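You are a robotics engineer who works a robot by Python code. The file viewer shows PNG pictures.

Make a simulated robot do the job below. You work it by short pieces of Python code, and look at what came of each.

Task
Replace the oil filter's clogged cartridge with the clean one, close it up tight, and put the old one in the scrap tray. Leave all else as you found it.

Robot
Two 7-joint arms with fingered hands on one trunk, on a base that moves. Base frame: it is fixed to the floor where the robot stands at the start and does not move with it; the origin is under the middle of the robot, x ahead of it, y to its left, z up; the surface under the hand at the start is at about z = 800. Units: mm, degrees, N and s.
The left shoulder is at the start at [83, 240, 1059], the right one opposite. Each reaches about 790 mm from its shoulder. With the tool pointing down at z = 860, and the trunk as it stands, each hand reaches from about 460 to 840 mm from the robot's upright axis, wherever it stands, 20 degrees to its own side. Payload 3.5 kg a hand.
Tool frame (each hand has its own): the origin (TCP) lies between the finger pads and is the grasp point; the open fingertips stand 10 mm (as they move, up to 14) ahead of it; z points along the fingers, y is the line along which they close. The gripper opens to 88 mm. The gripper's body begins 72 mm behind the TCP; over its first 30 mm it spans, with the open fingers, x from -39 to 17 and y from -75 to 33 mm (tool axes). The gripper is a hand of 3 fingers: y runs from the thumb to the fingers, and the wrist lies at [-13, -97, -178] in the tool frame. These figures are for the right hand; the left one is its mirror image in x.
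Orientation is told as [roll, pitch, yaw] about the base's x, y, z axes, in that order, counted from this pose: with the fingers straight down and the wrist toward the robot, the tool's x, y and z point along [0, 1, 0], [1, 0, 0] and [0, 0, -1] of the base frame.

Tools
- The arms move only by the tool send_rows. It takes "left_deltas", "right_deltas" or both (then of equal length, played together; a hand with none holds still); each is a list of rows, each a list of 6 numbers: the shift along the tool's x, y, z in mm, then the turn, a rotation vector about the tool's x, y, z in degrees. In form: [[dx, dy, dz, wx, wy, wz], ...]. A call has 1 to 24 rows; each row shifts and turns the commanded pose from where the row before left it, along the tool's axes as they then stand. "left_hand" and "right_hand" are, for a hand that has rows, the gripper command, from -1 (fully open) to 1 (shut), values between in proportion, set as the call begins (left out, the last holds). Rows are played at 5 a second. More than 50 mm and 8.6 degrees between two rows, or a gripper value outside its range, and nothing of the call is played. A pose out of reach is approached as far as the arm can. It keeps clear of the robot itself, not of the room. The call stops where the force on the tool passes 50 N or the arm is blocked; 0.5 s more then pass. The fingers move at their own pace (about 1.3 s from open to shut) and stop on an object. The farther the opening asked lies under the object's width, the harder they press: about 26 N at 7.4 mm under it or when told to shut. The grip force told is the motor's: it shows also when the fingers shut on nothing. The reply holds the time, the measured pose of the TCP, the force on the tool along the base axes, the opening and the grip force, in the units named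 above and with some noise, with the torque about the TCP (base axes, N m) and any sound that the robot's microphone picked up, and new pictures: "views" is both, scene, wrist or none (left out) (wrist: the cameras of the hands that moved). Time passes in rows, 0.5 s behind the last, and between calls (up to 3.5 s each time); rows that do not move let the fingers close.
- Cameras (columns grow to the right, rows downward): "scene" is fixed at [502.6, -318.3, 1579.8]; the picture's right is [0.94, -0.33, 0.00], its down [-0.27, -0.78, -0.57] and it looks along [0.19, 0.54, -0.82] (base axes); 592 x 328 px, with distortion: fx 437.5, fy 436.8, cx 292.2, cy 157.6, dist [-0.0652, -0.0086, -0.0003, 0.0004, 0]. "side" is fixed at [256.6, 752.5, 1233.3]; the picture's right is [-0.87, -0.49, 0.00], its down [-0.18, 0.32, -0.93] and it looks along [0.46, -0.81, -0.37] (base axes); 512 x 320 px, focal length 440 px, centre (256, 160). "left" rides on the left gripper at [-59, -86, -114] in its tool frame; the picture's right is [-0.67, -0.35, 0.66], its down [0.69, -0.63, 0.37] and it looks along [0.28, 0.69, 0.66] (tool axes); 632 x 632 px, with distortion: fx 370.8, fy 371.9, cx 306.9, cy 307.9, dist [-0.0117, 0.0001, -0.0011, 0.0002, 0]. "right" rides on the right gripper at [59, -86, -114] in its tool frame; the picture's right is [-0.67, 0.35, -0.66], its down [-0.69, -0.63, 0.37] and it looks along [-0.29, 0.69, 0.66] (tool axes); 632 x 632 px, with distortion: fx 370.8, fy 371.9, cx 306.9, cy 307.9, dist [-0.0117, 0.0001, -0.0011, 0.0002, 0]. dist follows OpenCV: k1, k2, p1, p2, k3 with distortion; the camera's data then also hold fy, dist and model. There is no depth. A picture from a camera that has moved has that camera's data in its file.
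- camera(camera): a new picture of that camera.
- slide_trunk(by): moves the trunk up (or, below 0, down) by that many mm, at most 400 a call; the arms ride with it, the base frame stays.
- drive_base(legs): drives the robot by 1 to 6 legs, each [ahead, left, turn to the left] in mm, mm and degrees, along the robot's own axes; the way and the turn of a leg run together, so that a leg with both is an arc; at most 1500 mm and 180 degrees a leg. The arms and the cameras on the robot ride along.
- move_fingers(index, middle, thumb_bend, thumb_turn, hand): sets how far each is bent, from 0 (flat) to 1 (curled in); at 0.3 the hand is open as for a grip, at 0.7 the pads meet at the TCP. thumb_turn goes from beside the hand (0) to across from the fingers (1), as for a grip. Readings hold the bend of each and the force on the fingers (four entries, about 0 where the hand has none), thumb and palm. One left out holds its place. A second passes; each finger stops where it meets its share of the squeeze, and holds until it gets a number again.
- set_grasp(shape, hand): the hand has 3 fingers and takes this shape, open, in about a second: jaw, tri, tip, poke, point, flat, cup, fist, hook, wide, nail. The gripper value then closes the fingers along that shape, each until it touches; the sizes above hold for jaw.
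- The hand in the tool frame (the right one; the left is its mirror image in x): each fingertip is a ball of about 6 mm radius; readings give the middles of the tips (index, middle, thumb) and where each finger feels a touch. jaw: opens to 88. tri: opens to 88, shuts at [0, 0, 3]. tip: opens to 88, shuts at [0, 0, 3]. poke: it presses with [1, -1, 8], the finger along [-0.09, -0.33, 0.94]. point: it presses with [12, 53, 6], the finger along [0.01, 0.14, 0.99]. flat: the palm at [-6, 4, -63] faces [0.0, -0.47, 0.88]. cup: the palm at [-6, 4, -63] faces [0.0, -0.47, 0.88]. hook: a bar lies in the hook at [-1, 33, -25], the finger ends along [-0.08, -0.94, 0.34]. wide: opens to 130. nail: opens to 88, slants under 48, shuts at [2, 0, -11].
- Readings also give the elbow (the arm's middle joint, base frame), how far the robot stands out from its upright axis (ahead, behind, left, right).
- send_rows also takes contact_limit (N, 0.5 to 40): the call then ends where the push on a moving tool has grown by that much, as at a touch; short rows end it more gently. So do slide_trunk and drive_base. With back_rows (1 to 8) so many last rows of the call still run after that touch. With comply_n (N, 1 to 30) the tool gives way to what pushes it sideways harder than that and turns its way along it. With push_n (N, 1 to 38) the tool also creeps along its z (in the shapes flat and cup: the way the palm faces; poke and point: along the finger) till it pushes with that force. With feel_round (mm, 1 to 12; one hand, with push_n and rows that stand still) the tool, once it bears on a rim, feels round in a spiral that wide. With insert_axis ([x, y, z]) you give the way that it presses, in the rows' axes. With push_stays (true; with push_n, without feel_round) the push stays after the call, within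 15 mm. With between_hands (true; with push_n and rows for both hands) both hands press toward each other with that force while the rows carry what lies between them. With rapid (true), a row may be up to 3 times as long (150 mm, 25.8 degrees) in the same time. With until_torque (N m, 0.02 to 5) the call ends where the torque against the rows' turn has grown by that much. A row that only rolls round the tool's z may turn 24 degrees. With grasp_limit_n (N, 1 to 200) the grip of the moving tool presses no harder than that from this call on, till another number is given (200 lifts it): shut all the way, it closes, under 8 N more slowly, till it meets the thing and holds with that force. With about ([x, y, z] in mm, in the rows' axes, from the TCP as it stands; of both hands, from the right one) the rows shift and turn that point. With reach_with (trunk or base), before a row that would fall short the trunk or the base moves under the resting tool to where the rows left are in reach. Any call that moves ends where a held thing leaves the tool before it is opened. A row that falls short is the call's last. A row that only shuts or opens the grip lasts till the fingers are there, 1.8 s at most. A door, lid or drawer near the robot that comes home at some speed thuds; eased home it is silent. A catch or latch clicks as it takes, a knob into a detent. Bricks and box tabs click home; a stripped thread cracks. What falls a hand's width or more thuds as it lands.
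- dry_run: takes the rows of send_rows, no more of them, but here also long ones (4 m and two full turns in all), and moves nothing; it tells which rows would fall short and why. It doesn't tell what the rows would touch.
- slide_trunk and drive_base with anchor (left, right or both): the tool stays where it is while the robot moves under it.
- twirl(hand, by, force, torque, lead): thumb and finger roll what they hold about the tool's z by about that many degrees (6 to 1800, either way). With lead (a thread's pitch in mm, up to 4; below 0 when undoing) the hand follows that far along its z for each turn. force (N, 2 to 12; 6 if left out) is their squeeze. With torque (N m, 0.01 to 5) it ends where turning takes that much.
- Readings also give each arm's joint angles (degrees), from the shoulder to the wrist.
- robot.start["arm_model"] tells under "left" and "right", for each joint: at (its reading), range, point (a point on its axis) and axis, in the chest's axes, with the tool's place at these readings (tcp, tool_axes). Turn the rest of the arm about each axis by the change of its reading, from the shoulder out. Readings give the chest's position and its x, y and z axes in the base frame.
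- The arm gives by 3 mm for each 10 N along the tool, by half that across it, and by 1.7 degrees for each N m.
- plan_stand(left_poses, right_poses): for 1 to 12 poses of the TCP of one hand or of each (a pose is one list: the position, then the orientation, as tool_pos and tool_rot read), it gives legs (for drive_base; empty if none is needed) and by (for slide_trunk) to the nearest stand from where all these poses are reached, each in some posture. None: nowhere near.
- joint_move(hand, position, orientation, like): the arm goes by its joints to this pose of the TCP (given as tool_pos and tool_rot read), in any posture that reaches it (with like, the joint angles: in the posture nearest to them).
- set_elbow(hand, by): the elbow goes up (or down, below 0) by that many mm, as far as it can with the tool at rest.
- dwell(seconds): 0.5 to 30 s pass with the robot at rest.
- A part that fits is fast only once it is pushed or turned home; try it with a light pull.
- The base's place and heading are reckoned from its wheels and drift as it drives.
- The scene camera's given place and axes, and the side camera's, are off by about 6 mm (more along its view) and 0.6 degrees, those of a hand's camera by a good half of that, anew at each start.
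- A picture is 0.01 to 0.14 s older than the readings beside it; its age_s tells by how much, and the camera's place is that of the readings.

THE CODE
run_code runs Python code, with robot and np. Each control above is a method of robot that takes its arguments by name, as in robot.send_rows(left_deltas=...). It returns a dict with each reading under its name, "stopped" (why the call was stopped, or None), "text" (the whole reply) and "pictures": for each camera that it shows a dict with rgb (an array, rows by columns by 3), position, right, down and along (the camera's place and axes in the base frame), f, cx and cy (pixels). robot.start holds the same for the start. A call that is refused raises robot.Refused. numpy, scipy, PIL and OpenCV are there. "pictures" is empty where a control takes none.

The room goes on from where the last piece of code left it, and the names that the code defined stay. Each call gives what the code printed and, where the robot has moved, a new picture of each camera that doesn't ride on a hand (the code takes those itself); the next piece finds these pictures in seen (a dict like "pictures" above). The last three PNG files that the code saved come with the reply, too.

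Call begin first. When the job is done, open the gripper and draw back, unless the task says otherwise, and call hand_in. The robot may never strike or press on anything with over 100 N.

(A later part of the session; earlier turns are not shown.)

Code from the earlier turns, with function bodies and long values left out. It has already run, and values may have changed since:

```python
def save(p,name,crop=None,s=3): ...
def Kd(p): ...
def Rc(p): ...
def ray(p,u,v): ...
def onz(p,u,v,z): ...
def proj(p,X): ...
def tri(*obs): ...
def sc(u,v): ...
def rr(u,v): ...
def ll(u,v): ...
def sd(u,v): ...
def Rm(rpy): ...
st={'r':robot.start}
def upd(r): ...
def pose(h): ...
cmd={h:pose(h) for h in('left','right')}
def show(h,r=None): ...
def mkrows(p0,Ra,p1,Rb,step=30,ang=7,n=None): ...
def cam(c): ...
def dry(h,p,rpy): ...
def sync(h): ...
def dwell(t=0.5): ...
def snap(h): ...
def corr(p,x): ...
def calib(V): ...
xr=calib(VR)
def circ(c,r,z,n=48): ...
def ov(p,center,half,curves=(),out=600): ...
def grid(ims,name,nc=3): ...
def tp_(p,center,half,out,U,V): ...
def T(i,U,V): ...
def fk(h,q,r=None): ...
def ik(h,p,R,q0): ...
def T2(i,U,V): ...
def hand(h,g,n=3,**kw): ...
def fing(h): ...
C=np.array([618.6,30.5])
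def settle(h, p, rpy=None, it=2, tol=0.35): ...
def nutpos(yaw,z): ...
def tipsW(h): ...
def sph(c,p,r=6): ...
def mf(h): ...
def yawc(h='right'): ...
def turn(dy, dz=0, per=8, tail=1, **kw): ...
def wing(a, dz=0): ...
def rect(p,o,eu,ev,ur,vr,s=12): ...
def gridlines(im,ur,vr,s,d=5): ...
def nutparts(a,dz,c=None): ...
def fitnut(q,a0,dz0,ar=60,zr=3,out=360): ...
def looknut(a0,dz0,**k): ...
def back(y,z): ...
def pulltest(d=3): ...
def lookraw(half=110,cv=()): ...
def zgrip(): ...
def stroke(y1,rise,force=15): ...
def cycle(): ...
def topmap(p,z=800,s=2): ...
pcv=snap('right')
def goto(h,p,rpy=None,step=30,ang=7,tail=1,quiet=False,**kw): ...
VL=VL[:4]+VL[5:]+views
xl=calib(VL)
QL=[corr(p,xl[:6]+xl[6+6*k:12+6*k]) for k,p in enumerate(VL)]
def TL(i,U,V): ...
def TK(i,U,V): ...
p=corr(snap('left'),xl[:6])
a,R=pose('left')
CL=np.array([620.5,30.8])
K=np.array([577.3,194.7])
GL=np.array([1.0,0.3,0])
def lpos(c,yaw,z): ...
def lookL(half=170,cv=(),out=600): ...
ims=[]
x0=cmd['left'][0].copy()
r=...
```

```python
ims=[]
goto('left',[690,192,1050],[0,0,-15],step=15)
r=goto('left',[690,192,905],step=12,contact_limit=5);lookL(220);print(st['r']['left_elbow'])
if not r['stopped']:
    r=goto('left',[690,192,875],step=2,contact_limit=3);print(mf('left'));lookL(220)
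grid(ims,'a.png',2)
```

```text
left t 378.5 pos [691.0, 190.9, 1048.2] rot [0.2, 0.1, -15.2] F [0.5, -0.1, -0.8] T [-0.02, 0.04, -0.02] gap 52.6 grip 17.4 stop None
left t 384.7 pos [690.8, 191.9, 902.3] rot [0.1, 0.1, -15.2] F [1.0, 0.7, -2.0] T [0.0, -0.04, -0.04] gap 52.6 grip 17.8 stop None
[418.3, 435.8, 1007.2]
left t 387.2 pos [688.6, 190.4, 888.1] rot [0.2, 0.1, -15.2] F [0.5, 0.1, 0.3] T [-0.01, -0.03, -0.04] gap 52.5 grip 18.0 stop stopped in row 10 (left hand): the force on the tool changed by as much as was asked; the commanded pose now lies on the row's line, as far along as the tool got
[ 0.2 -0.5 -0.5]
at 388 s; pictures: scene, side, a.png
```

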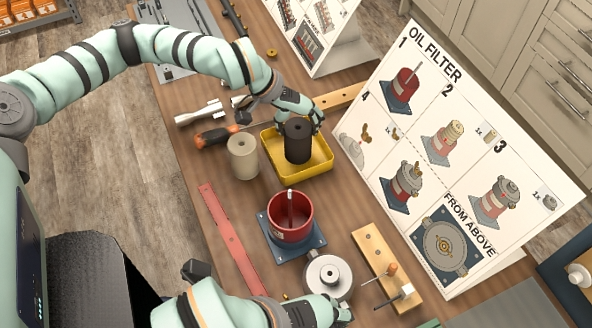

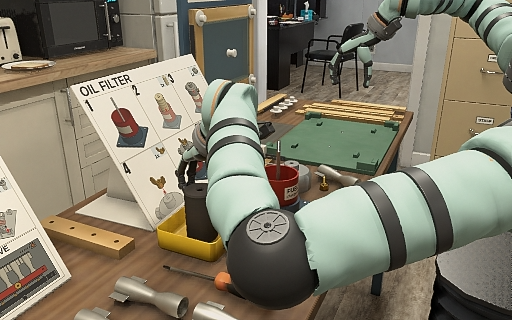

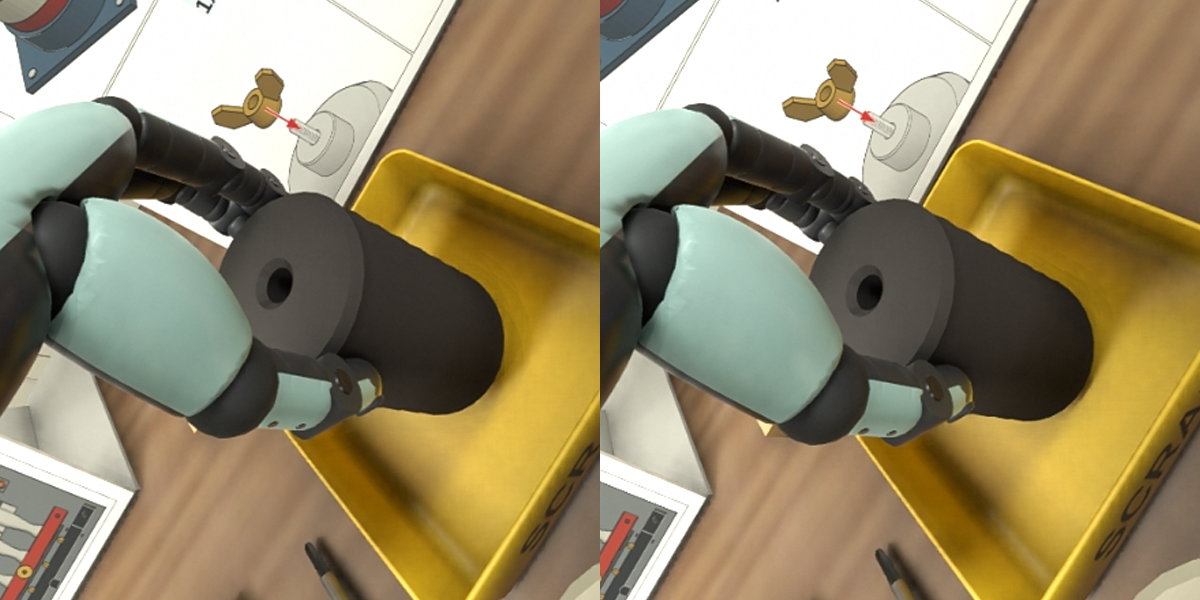

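```python
ims=[]
goto('left',cmd['left'][0]-[0,0,1]);print(mf('left'))
hand('left',-0.5,n=3);hand('left',-0.9,n=2);show('left');lookL(220)
goto('left',[689,191,960],step=10)
goto('left',lpos(K,-15,950),[0,0,-15],step=20);settle('left',lpos(K,-15,950),[0,0,-15],it=1);print(st['r']['left_elbow'],st['r']['left_joint angles'])
qk=lookL(220,cv=[circ(K,28,893.5),circ(K,7.5,893.5,20),circ(K,28,800)])
grid(ims,'a.png',2)
```

```text
left t 388.2 pos [688.4, 190.8, 888.7] rot [0.2, 0.1, -15.2] F [0.6, -0.2, 1.0] T [0.01, 0.02, 0.01] gap 52.5 grip 18.2 stop None
[ 0.1 -0.3  1.3]
left t 391.5 pos [688.6, 191.1, 888.4] rot [0.2, 0.1, -15.2] F [0.5, 0.2, 0.4] T [0.02, -0.02, 0.02] gap 81.0 grip 0.0 stop None
left t 393.5 pos [689.9, 190.2, 958.5] rot [0.2, 0.1, -15.2] F [0.3, -0.5, -0.6] T [-0.05, -0.03, 0.0] gap 81.0 grip 0.1 stop None
left t 395.3 pos [578.8, 193.3, 948.8] rot [0.2, 0.1, -15.2] F [-0.5, -1.4, 0.0] T [-0.03, -0.03, -0.02] gap 81.0 grip 0.1 stop None
left t 396.2 pos [576.7, 195.0, 950.9] rot [-0.4, 0.1, -15.2] F [0.1, 0.8, 0.0] T [-0.01, 0.02, -0.03] gap 81.0 grip 0.0 stop None
[365.9, 487.0, 1061.1] [66.0, 75.3, -34.2, 132.5, 97.2, -98.6, 85.2]
at 396 s; pictures: scene, side, a.png
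```

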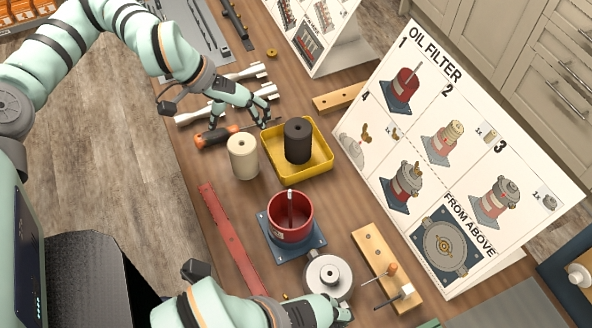

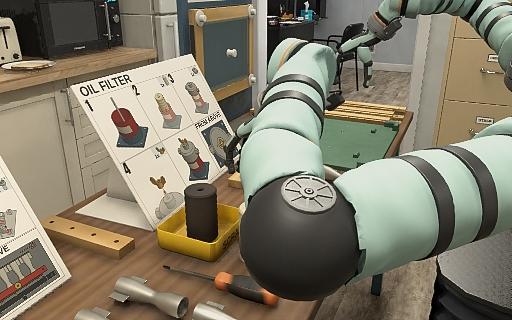

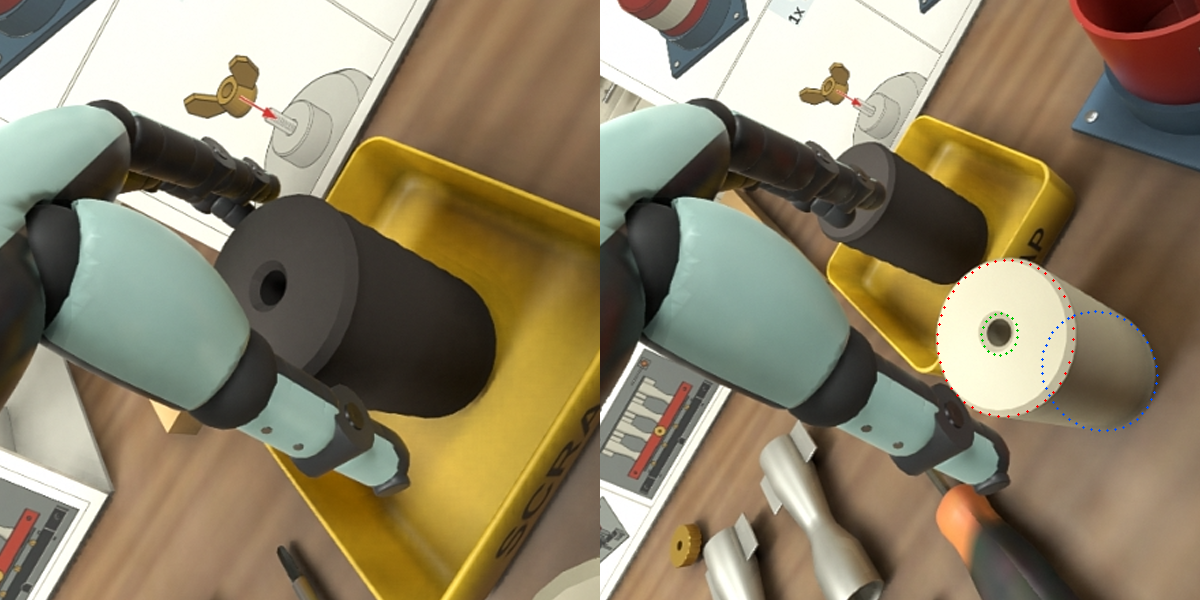

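```python
ims=[]
r=goto('left',lpos(K,-15,884),step=6,contact_limit=4)
if not r['stopped']:
    settle('left',lpos(K,-15,884),[0,0,-15],tol=0.8);print(st['r']['left_elbow'])
    f0=mf('left')
    hand('left',-0.45,n=2)
    hand('left',1,n=7,grasp_limit_n=16);print(f0,mf('left'));show('left');fing('left');print(st['r'].get('left_touch'))
    cvk=[circ(K,28,893.5),circ(K,7.5,893.5,20),circ(K,28,800)]
    lookL(220,cvk);a0,Ra0=pose('left')
    locs=[(c-a0)@Ra0 for c in cvk]
    goto('left',cmd['left'][0]+[0,0,40],step=6);print(mf('left'));fing('left');a,R=pose('left')
    lookL(220,[a+c@R.T for c in locs])
grid(ims,'a.png',2)
```

```text
left t 399.3 pos [575.1, 194.7, 886.7] rot [-0.6, -0.2, -14.9] F [0.1, 0.3, -0.9] T [0.03, 0.01, -0.03] gap 81.0 grip 0.0 stop None
left t 401.4 pos [577.0, 194.0, 883.4] rot [0.0, 0.0, -15.3] F [0.7, 0.8, -0.3] T [0.03, 0.03, 0.01] gap 81.0 grip 0.0 stop None
[359.8, 488.0, 1019.6]
[ 0.2 -0.1 -0.2] [ 0.5 -0.1  0.1]
left t 406.1 pos [577.1, 194.0, 883.4] rot [0.0, 0.0, -15.3] F [0.7, 0.0, -0.8] T [0.02, -0.03, 0.01] gap 48.7 grip 15.4 stop None
   gap 48.7 tips [[-5.7, 29.7, 3.1], [8.6, 30.3, 3.5], [0.9, -32.9, 3.5]] ff [9.7, 5.8, 0.1, 0.0, 14.9, 0.0] bend [0.49, 0.48, 0.47, 1.0]
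[[-4.1, 27.8, 3.3], [9.3, 26.0, 3.1], [-0.7, -28.8, 3.1]]
left t 407.9 pos [577.3, 192.0, 922.1] rot [0.0, 0.0, -15.4] F [0.3, -0.3, -1.1] T [-0.01, -0.03, 0.03] gap 48.7 grip 16.1 stop None
[ 0.1 -0.1 -0.5]
   gap 48.7 tips [[-5.5, 29.4, 3.4], [8.6, 30.3, 3.5], [0.9, -32.9, 3.5]] ff [9.7, 5.6, 0.0, 0.1, 15.0, 0.0] bend [0.49, 0.48, 0.47, 1.0]
at 408 s; pictures: scene, side, a.png
```

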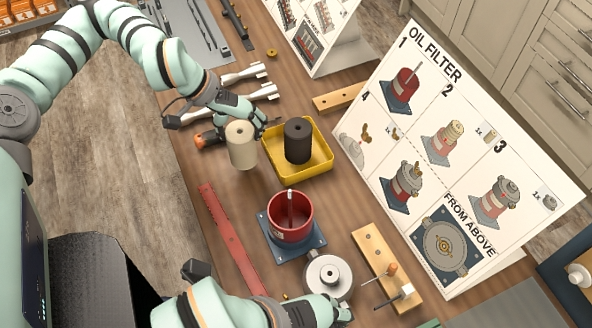

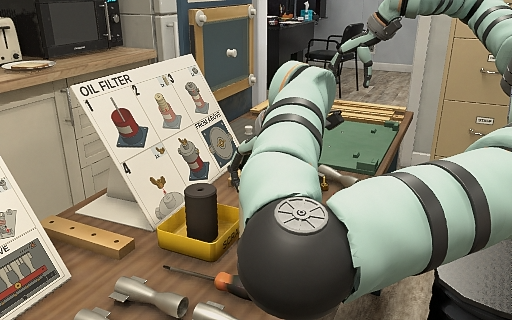

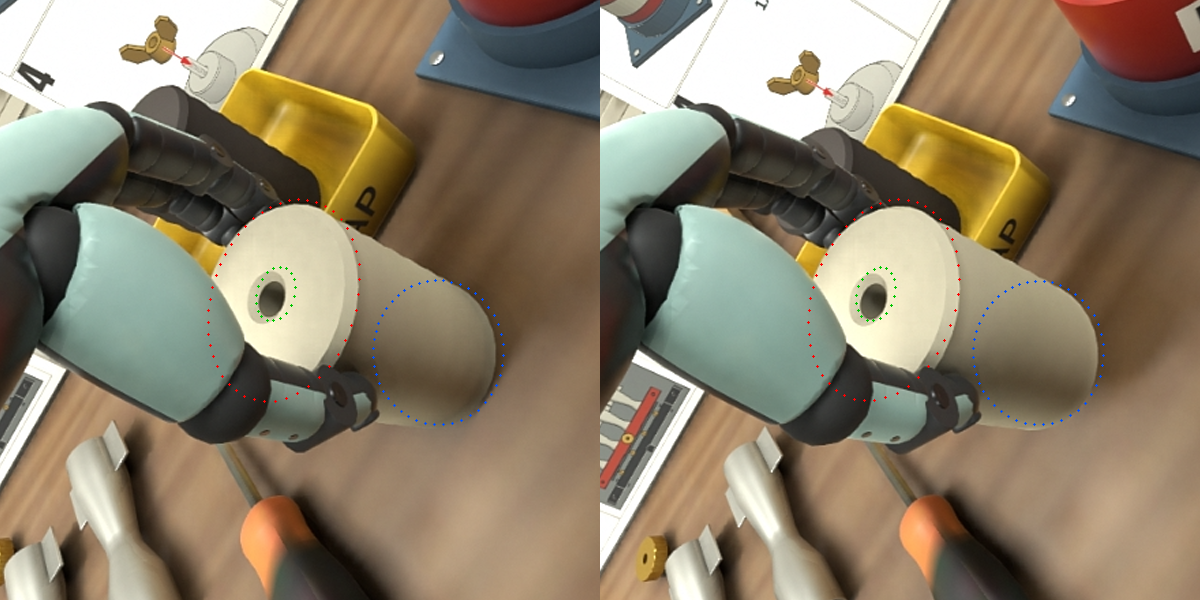

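```python
ims=[]
goto('left',[577,193,1062],step=20)
GK=np.array([3.0,-0.3,0])
def kpos(z,yaw=-15): return np.array([*CL,z])-Rm([0,0,yaw])@GK
goto('left',kpos(1050),[0,0,-15],step=15);settle('left',kpos(1050),[0,0,-15],tol=0.7)
def kcurves(top,bot):
    a,R=pose('left');return [a+c@R.T for c in(circ(top,7.5,-11.3,20),circ(top,28.7,-8.5),circ(bot,28.7,81))]
qk=lookL(160,kcurves(GK,GK)+[circ(CL,4,815,16)],800)
dry('right',[540,-130,970],[0,0,50])
goto('right',[540,-130,970],[0,0,50],step=20)
pr=corr(snap('right'),xr[:6])
ims.append(ov(pr,[*C,975],110,[c+[C[0]-CL[0],C[1]-CL[1],0] for c in kcurves(GK,GK)]+[circ(C,3.5,952.5,16)],800))
grid(ims,'a.png',2)
```

```text
left t 410.6 pos [575.5, 191.2, 1063.2] rot [0.0, 0.0, -15.3] F [0.5, 0.6, -0.7] T [0.04, 0.0, 0.01] gap 49.0 grip 16.4 stop None
left t 414.0 pos [619.6, 27.2, 1047.7] rot [0.2, 0.2, -15.2] F [1.3, -0.6, -1.0] T [0.02, -0.01, 0.01] gap 49.0 grip 16.2 stop None
left t 416.1 pos [619.4, 27.4, 1049.5] rot [-0.4, -0.2, -14.8] F [0.2, 0.8, -1.4] T [0.01, 0.01, 0.04] gap 49.0 grip 15.2 stop None
every row is in reach
right fingertips at the last pose, as now bent (base frame): [[559.0, -99.0, 965.0], [569.0, -108.0, 965.0], [517.0, -155.0, 966.0]]
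right t 419.0 pos [538.4, -129.4, 969.8] rot [0.3, 0.0, 50.1] F [0.2, -0.2, 0.6] T [-0.03, 0.03, -0.01] gap 57.9 grip 0.0 stop None
at 420 s; pictures: scene, side, a.png
```

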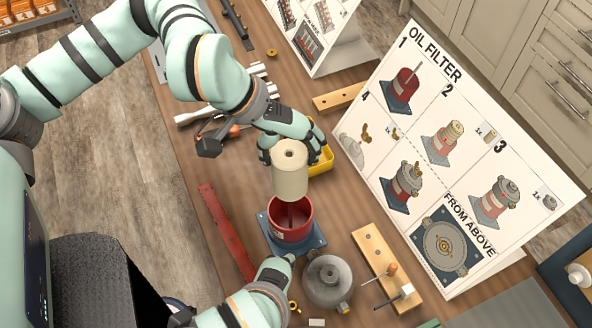

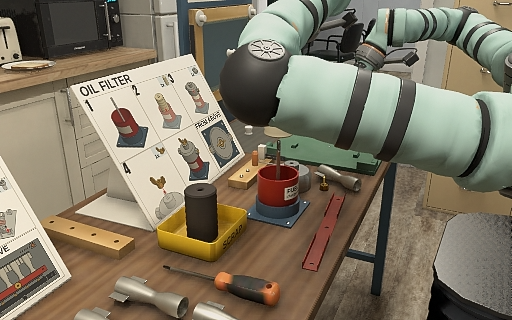

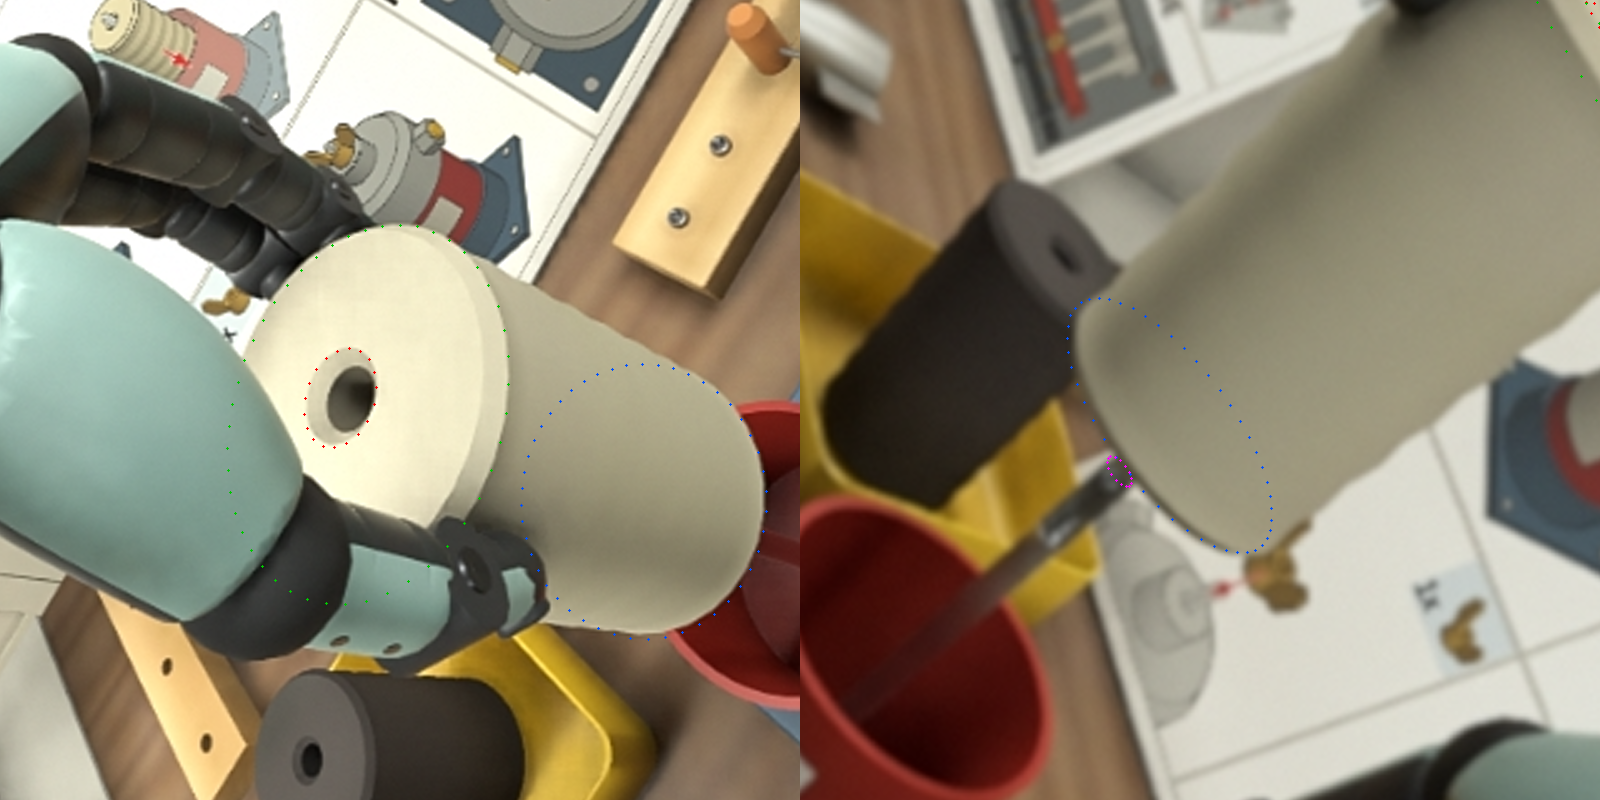

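```python
ims=[]
goto('right',[540,-170,1000],[0,0,40],step=20,quiet=True)
r=goto('left',kpos(1015),step=2,contact_limit=5);print(mf('left'));lookL(160)
if not r['stopped']:
    r=goto('left',kpos(925),step=4,contact_limit=6);print(mf('left'));lookL(160)
grid(ims,'a.png',2)
```

```text
left t 424.9 pos [619.3, 26.7, 1016.2] rot [-0.4, -0.2, -14.8] F [0.0, 0.2, -0.7] T [0.01, -0.01, 0.01] gap 49.0 grip 15.9 stop None
[ 0.1  0.2 -0.7]
left t 430.7 pos [618.7, 26.8, 927.6] rot [-0.4, -0.2, -14.8] F [-0.9, 0.4, -0.8] T [0.03, 0.0, 0.0] gap 48.1 grip 16.0 stop None
[ 0.1 -0.1 -0.7]
at 431 s; pictures: scene, side, a.png
```

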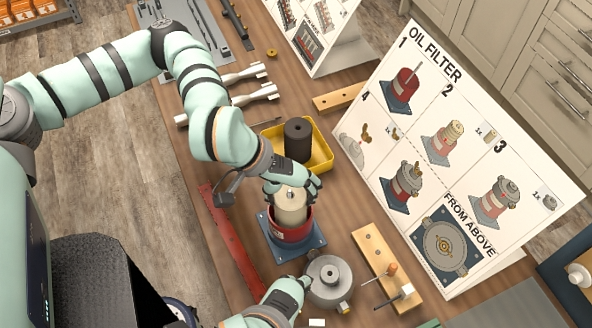

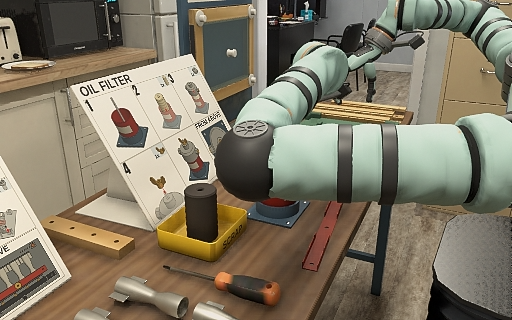

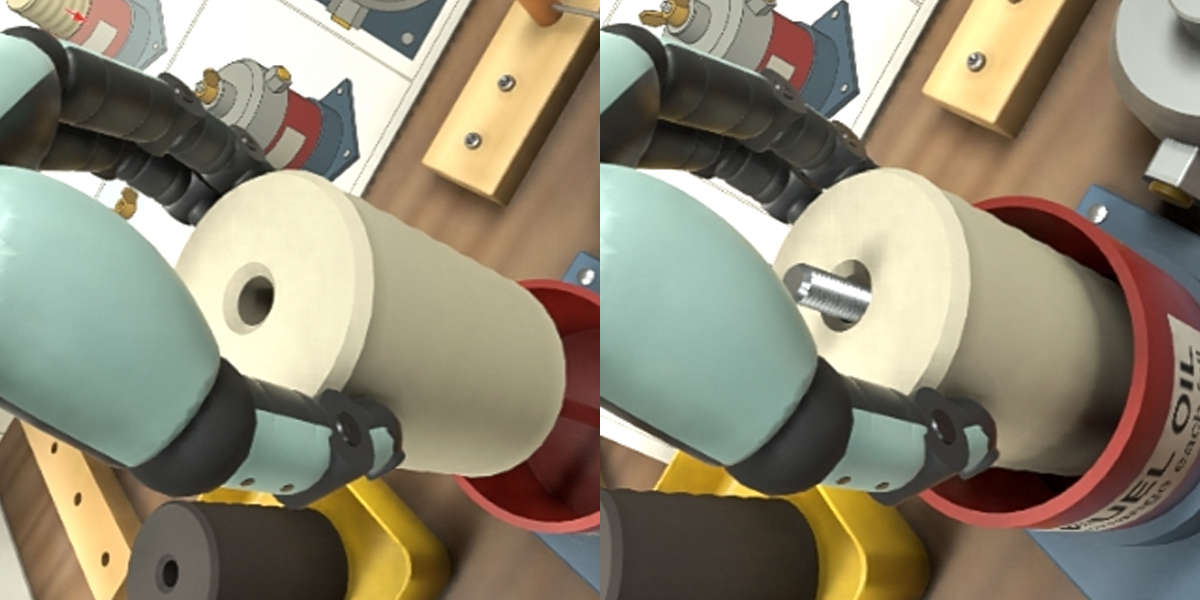

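```python
ims=[]
r=goto('left',kpos(891),step=2,contact_limit=4);print(mf('left'));fing('left');print(st['r'].get('left_touch'))
lookL(160,[circ(CL,28,908.5)])
if r['stopped'] and pose('left')[0][2]<901:
    hand('left',-0.5,n=3);hand('left',-0.9,n=2);show('left')
    goto('left',kpos(990),step=10,contact_limit=5)
    q=corr(snap('left'),xl[:6]);ims.append(ov(q,[*CL,910],90,[circ(CL,28.7,906),circ(CL,7.5,908.5,20)],600))
    q=corr(VL[5],xl[:6]);ims.append(ov(q,[*CL,910],90,[circ(CL,28.7,906),circ(CL,7.5,908.5,20)],600))
grid(ims,'a.png',3)
```

```text
left t 435.1 pos [619.8, 27.5, 897.0] rot [-0.2, -0.2, -14.8] F [-0.3, 0.7, 1.1] T [-0.02, 0.01, 0.01] gap 48.6 grip 16.0 stop stopped in row 16 (left hand): the force on the tool changed by as much as was asked; the commanded pose now lies on the row's line, as far along as the tool got
[ 0.1 -0.1  0.3]
   gap 48.6 tips [[-5.3, 29.0, 3.5], [10.9, 29.8, 4.8], [0.0, -32.7, 2.4]] ff [9.8, 5.8, 0.1, 0.1, 15.4, 0.0] bend [0.49, 0.48, 0.47, 1.0]
[[-3.4, 26.7, 3.4], [9.1, 26.5, 4.1], [1.0, -28.3, 2.2]]
left t 438.6 pos [620.3, 25.7, 897.1] rot [-0.5, -0.2, -14.8] F [0.8, 0.3, -0.3] T [0.0, -0.01, -0.01] gap 80.3 grip 0.0 stop None
left t 442.9 pos [618.9, 25.6, 992.4] rot [-0.5, -0.2, -14.8] F [0.6, 0.3, 0.1] T [-0.01, 0.01, -0.02] gap 80.3 grip 0.0 stop None
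at 443 s; pictures: scene, side, a.png
```

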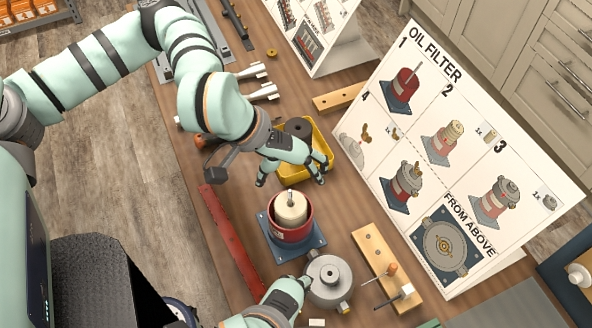

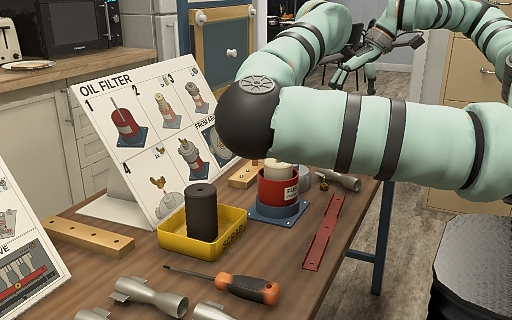

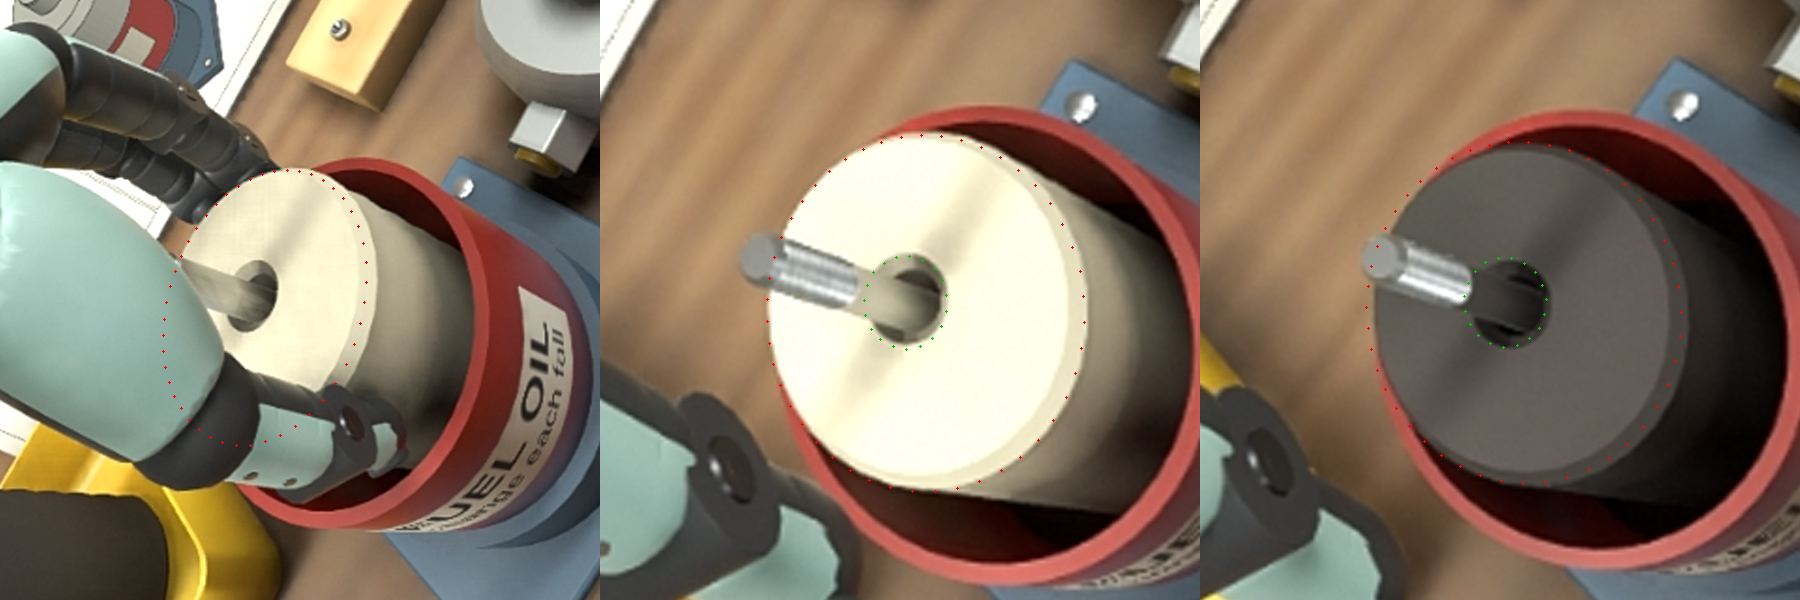

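```python
goto('left',[580,200,1020],[0,0,-45],step=25)
goto('left',[560,230,990],[0,0,-45],step=25)
goto('right',[640,-100,990],[0,0,5],step=25)
goto('right',[647,-90,905],[0,0,5],step=15);settle('right',[647,-90,905],[0,0,5],it=1)
q1=corr(snap('right'),xr[:6])
CV=np.array([647,-90.]);zb=856
def covc(c,z): return [circ(c,16.5,z),circ(c,4.6,z,20),circ(c,40,z-16)]
grid([ov(q1,[*CV,zb],100,covc(CV,zb),700),ov(corr(pcv,xr[:6]),[*CV,zb],100,covc(CV,zb),700)],'a.png',2)
```

```text
left t 445.7 pos [576.9, 199.0, 1019.9] rot [-0.1, -0.1, -45.0] F [0.3, -0.5, -0.3] T [-0.02, 0.02, -0.01] gap 80.3 grip 0.0 stop None
left t 446.6 pos [556.7, 230.6, 990.7] rot [-0.1, -0.1, -44.8] F [0.4, -0.4, -0.3] T [-0.02, 0.02, 0.01] gap 80.3 grip 0.0 stop None
right t 448.8 pos [638.3, -97.5, 990.2] rot [0.1, 0.5, 4.9] F [0.0, -0.4, -0.4] T [0.01, 0.03, -0.01] gap 57.9 grip 0.1 stop None
right t 450.5 pos [645.2, -87.3, 903.9] rot [0.0, 0.4, 4.9] F [0.4, -0.9, -1.1] T [0.01, 0.02, 0.0] gap 57.9 grip 0.2 stop None
right t 451.6 pos [646.7, -90.7, 905.7] rot [0.2, 0.0, 5.0] F [0.7, -0.6, -0.3] T [0.01, 0.01, 0.0] gap 57.9 grip 0.1 stop None
at 452 s; pictures: scene, side, a.png
```

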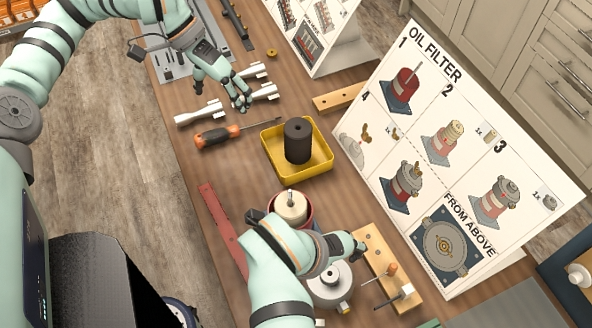

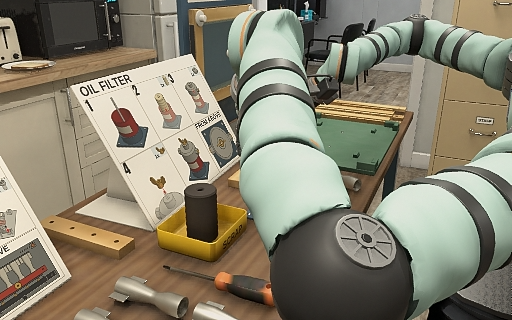

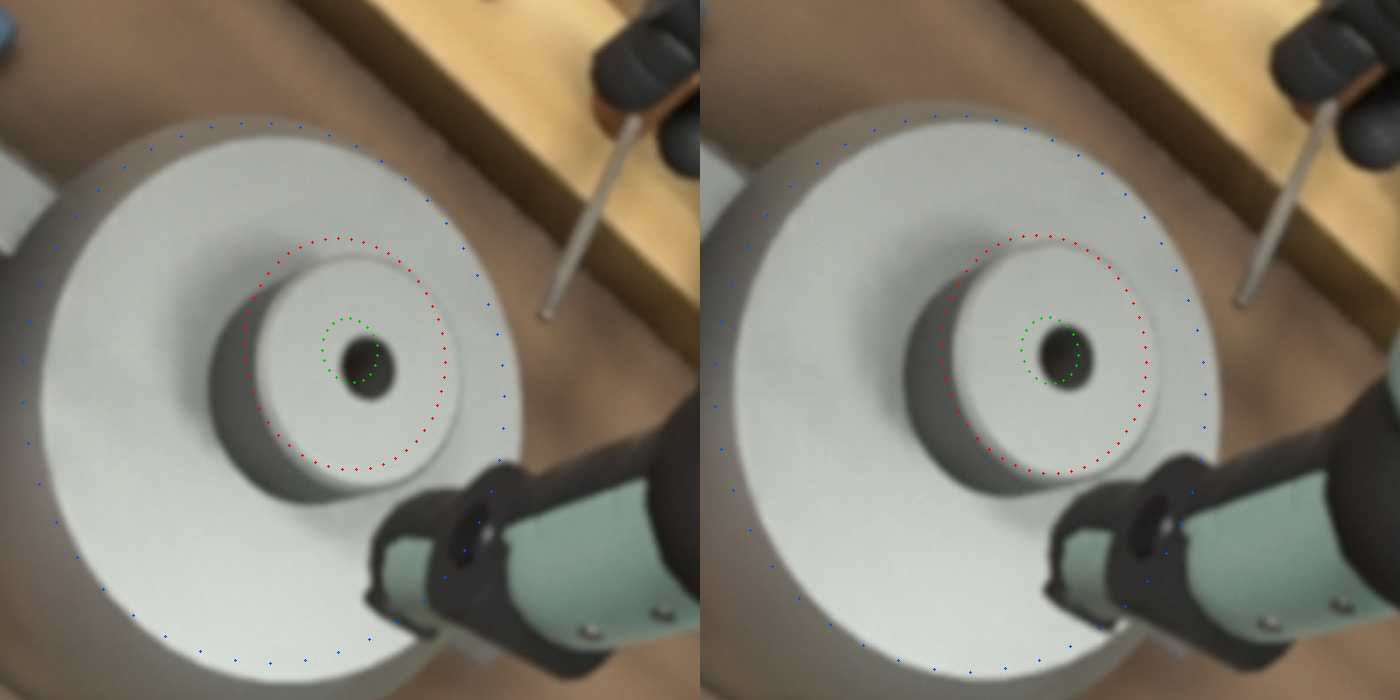

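```python
o1=tp_(q1,[*CV,zb],100,700,368,368);o2=tp_(corr(pcv,xr[:6]),[*CV,zb],100,700,1067,358)
print(onz(*o1,855),onz(*o2,855),onz(*o1,857),onz(*o2,857))
CV=(onz(*o1,855.5)[:2]+onz(*o2,855.5)[:2])/2;zb=855.5
G=np.array([-0.8,0.3,0])
def rpos(c,yaw,z): return np.array([*c,z])-Rm([0,0,yaw])@G
ims=[]
goto('right',rpos(CV,5,852),[0,0,5],step=6,contact_limit=4);settle('right',rpos(CV,5,852),[0,0,5],tol=0.7)
q=corr(snap('right'),xr[:6]);grid([ov(q,[*CV,zb],110,covc(CV,zb)+[sph(c,q) for c in tipsW('right')],800)],'a.png',1)
```

```text
[647.6 -94.1 855. ] [648.6 -93.1 855. ] [646.4 -93.5 857. ] [647.4 -92.4 857. ]
right t 454.6 pos [648.5, -93.0, 852.1] rot [0.1, 0.0, 5.0] F [-0.3, 0.9, -0.8] T [0.0, 0.01, -0.06] gap 57.9 grip 0.0 stop None
right t 456.6 pos [647.1, -93.4, 851.9] rot [-0.4, -0.2, 5.1] F [0.2, -0.3, 0.4] T [0.01, 0.0, 0.03] gap 57.9 grip 0.0 stop None
at 457 s; pictures: scene, side, a.png
```

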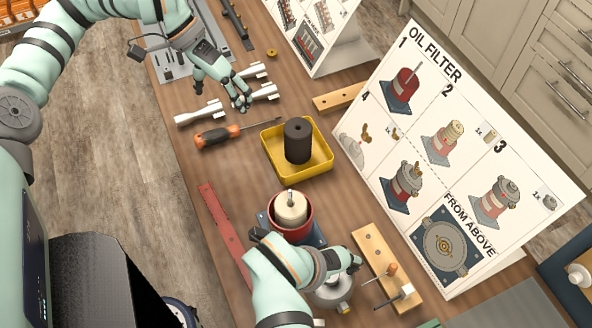

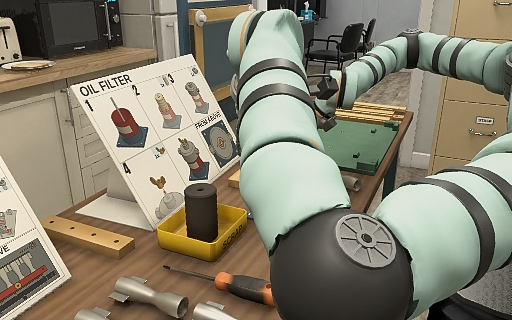

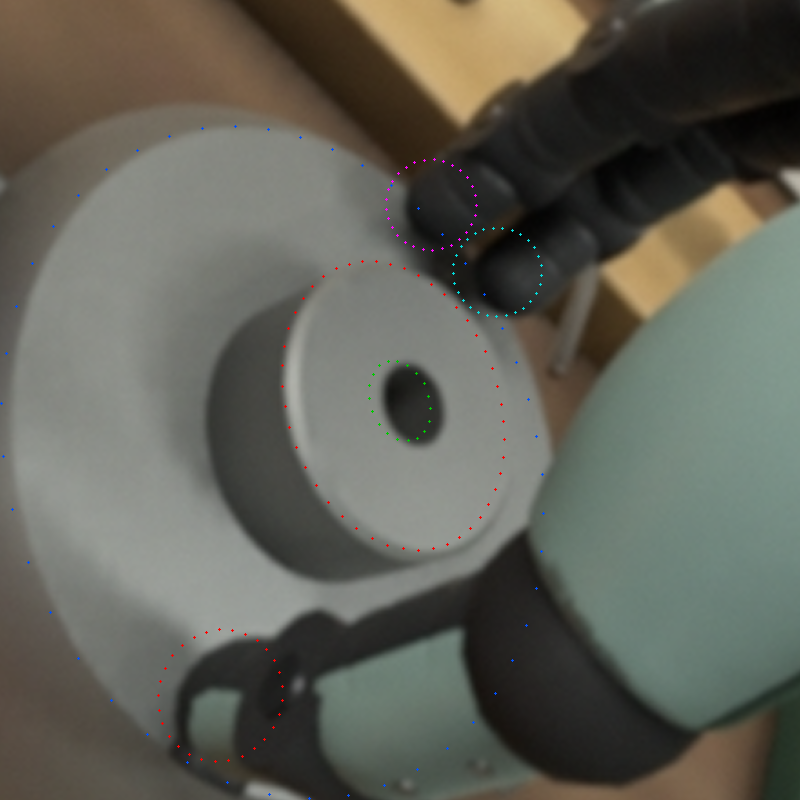

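```python
ims=[]
goto('right',cmd['right'][0]+[0,0,1.3],quiet=True)
hand('right',0.1,n=2);hand('right',1,n=7,grasp_limit_n=25);print(mf('right'));show('right');fing('right');print(st['r'].get('right_touch'))
def tcov(g,zt=-3):
    a,R=pose('right');return [a+c@R.T for c in(circ(g,16.5,zt),circ(g,4.6,zt,20),circ(g,40,zt+16),circ(g,44.5,zt+55.5,80))]
lookraw(170,tcov(G))
goto('right',cmd['right'][0]+[0,0,25],step=4);print(mf('right'));fing('right')
goto('right',[648,-93,1030],step=15);lookraw(170,tcov(G))
goto('right',rpos(C,5,1022),[0,0,5],step=12);settle('right',rpos(C,5,1022),[0,0,5],tol=0.7);qcov=lookraw(170,tcov(G))
grid(ims,'a.png',3)
pl=corr(snap('left'),xl[:6]);d_=np.r_[CL-C,0]
grid([ov(pl,[*CL,965],130,[c+d_ for c in tcov(G)]+[circ(CL,3.5,952.5,16)],800),ov(qcov,pose('right')[0],70,tcov(G),800)],'b.png',2)
```

```text
[-0.   0.7  0.2]
right t 461.9 pos [646.3, -91.6, 854.3] rot [-0.4, -0.2, 5.0] F [0.5, 0.4, -0.6] T [-0.02, 0.02, -0.04] gap 22.6 grip 25.1 stop None
   gap 22.6 tips [[6.1, 17.8, 3.0], [-9.8, 19.5, 3.1], [-0.1, -20.1, 2.2]] ff [15.6, 7.4, 0.0, 0.1, 23.1, 0.0] bend [0.59, 0.59, 0.57, 1.0]
[[4.9, 15.8, 2.5], [-8.5, 15.1, 3.0], [-1.0, -16.0, 2.0]]
right t 463.6 pos [648.4, -93.4, 879.3] rot [-0.4, -0.2, 5.1] F [1.0, 0.7, -4.2] T [0.02, -0.01, 0.0] gap 22.5 grip 25.5 stop None
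[-0.   0.1 -4.1]
   gap 22.5 tips [[6.1, 17.8, 3.0], [-9.8, 19.5, 3.1], [-0.1, -20.1, 2.2]] ff [14.9, 7.9, 0.0, 0.0, 22.2, 0.0] bend [0.59, 0.58, 0.57, 1.0]
right t 466.8 pos [646.1, -92.5, 1032.2] rot [-0.4, -0.2, 5.1] F [0.2, 0.7, -3.9] T [-0.03, 0.0, -0.01] gap 22.5 grip 25.0 stop None
right t 469.6 pos [617.9, 31.5, 1021.7] rot [-0.5, -0.2, 5.1] F [0.4, 0.3, -4.4] T [-0.02, 0.0, -0.03] gap 22.0 grip 24.9 stop None
right t 471.0 pos [617.7, 31.4, 1021.7] rot [0.2, 0.1, 5.1] F [0.2, -0.7, -4.6] T [0.02, 0.0, 0.02] gap 22.0 grip 25.1 stop None
at 472 s; pictures: scene, side, a.png, b.png
```

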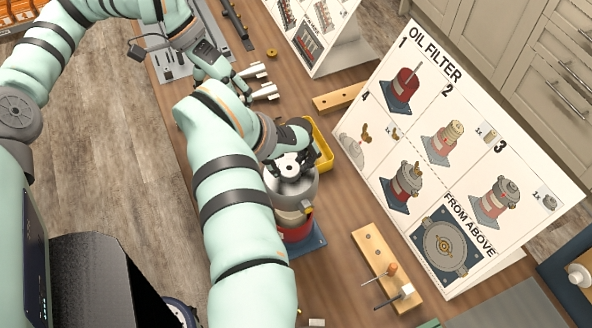

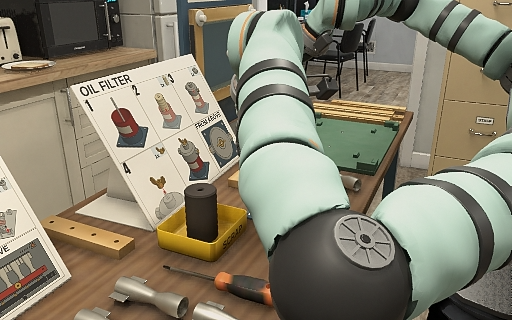

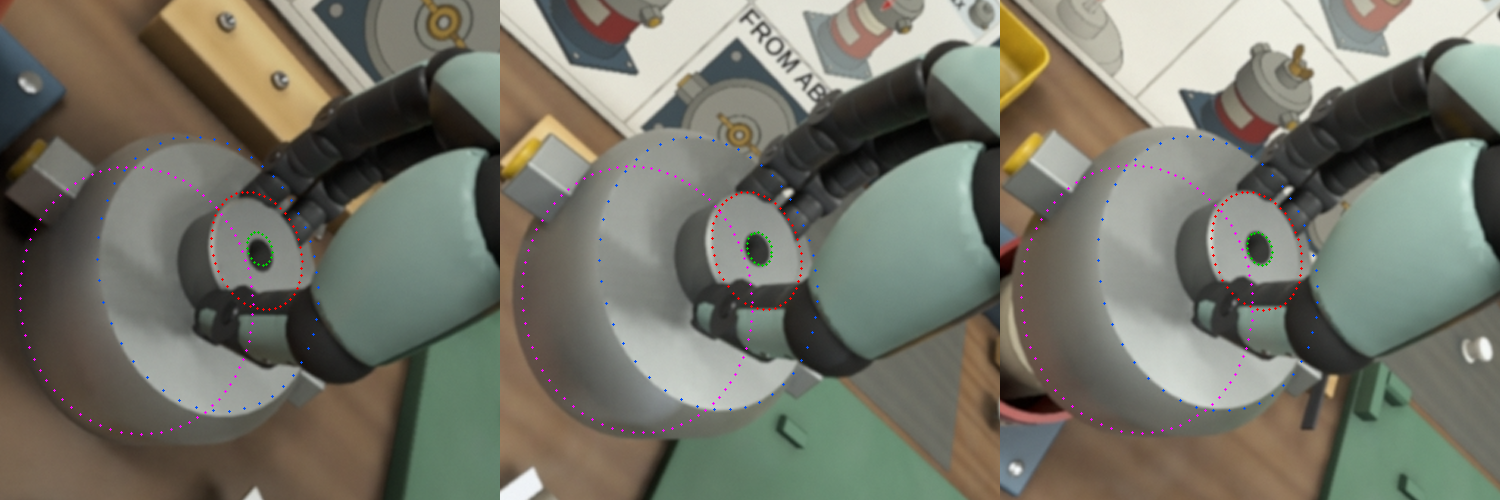

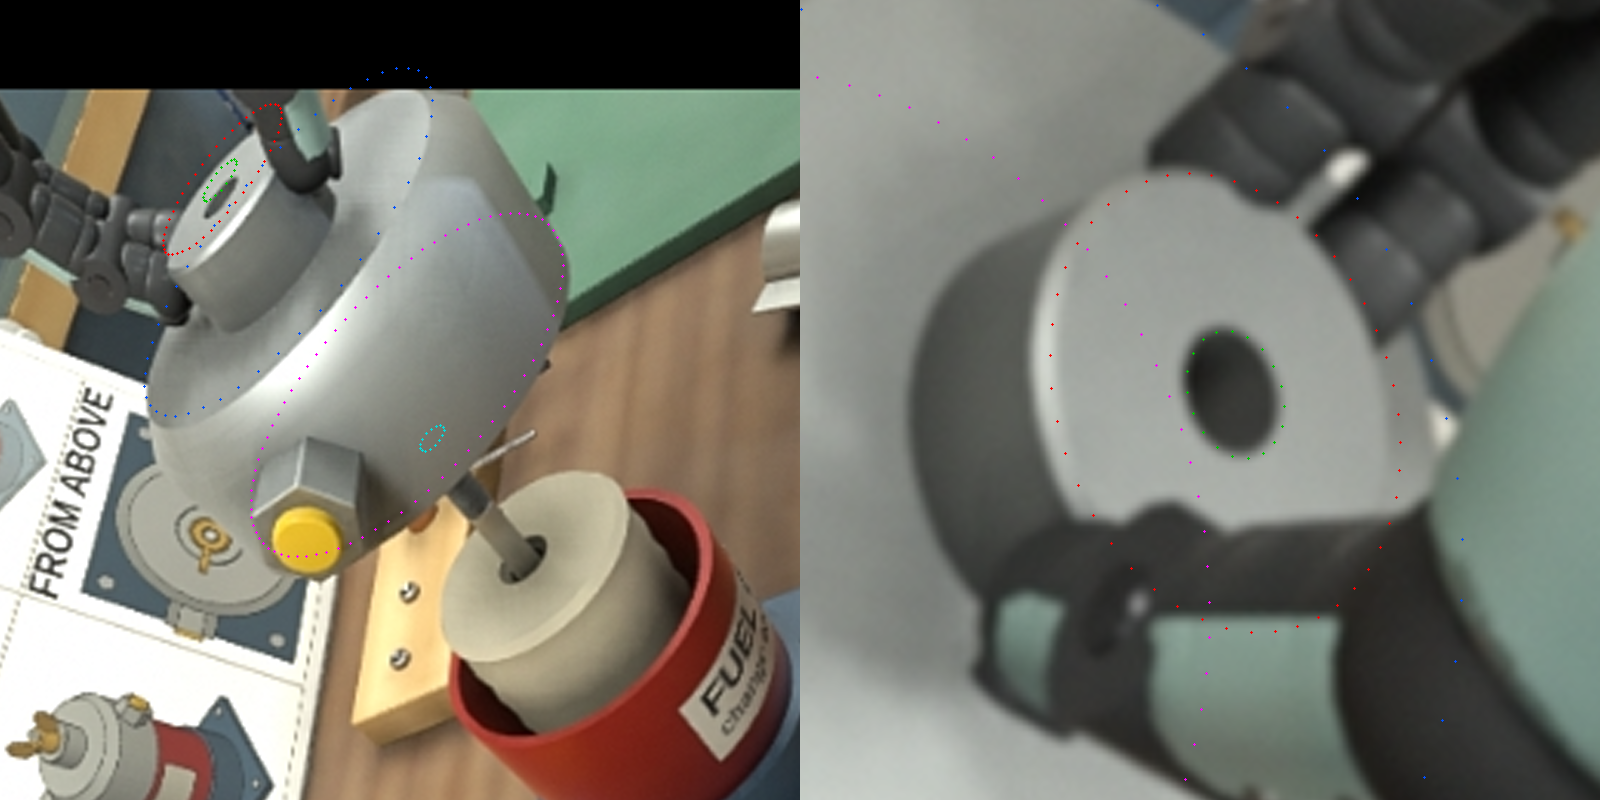

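```python
ims=[]
r=goto('right',rpos(C,5,985),step=4,contact_limit=4)
if not r['stopped']:
    settle('right',rpos(C,5,985),[0,0,5],tol=0.6)
    r=goto('right',rpos(C,5,945),step=2,contact_limit=3)
print(mf('right'));fing('right');lookraw(170,tcov(G))
pl=corr(snap('left'),xl[:6]);ims.append(ov(pl,[*CL,925],130,[],500))
grid(ims,'a.png',2)
```

```text
right t 474.1 pos [619.2, 31.5, 985.4] rot [0.2, 0.1, 5.1] F [-0.2, -0.4, -4.1] T [-0.02, 0.02, 0.03] gap 22.0 grip 25.1 stop None
right t 476.3 pos [618.5, 31.8, 986.8] rot [-0.1, -0.1, 5.1] F [-0.6, 0.2, -4.1] T [0.0, -0.04, 0.02] gap 22.0 grip 24.5 stop None
right t 480.6 pos [617.3, 32.3, 947.4] rot [-0.1, -0.1, 5.1] F [-0.8, -0.9, -4.3] T [0.01, 0.01, 0.0] gap 22.1 grip 24.8 stop None
[ 0.3 -0.6 -4.2]
   gap 22.0 tips [[6.1, 17.8, 3.0], [-7.1, 19.1, 3.2], [1.1, -20.3, 2.0]] ff [14.8, 8.9, 0.0, 0.0, 22.1, 0.1] bend [0.59, 0.58, 0.57, 1.0]
at 482 s; pictures: scene, side, a.png
```

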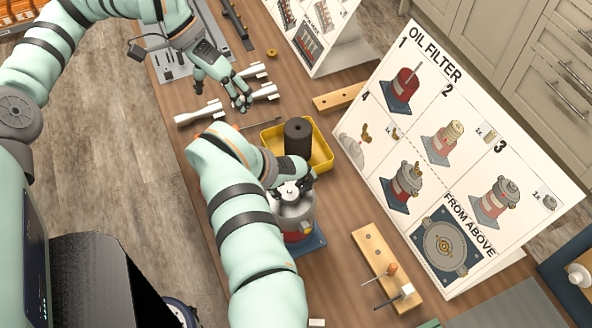

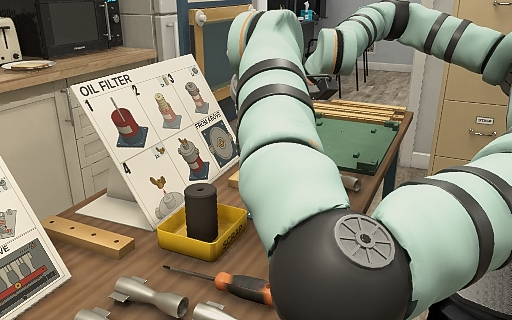

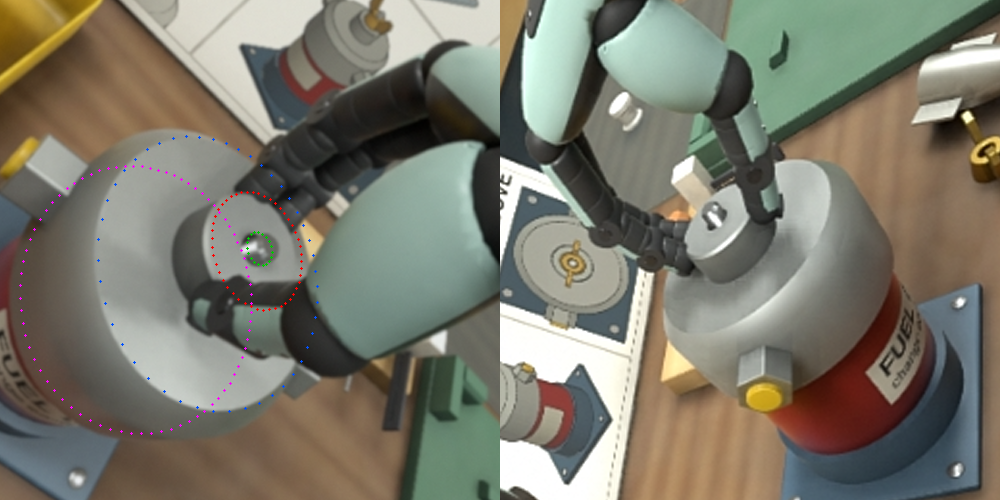

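```python
ims=[]
r=goto('right',rpos(C,5,926),step=1.5,contact_limit=7);print(mf('right'));fing('right');lookraw(170,[circ(C,16.5,934.5)])
pl=corr(snap('left'),xl[:6]);ims.append(ov(pl,[*CL,905],130,[circ(CL,16.5,934.5),circ(CL,44.5,878,80)],500))
grid(ims,'a.png',2)
```

```text
right t 484.6 pos [619.0, 32.8, 933.4] rot [-0.1, -0.1, 5.1] F [0.6, 0.0, -1.8] T [0.0, -0.03, -0.02] gap 22.7 grip 25.1 stop stopped in row 12 (right hand): the force on the tool changed by as much as was asked; the commanded pose now lies on the row's line, as far along as the tool got
[ 0.8  0.  -1.6]
   gap 22.7 tips [[6.1, 17.8, 3.0], [-7.6, 18.8, 3.6], [2.7, -20.4, 2.1]] ff [16.0, 9.2, 0.0, 0.0, 23.1, 0.0] bend [0.59, 0.59, 0.56, 0.99]
at 486 s; pictures: scene, side, a.png
```

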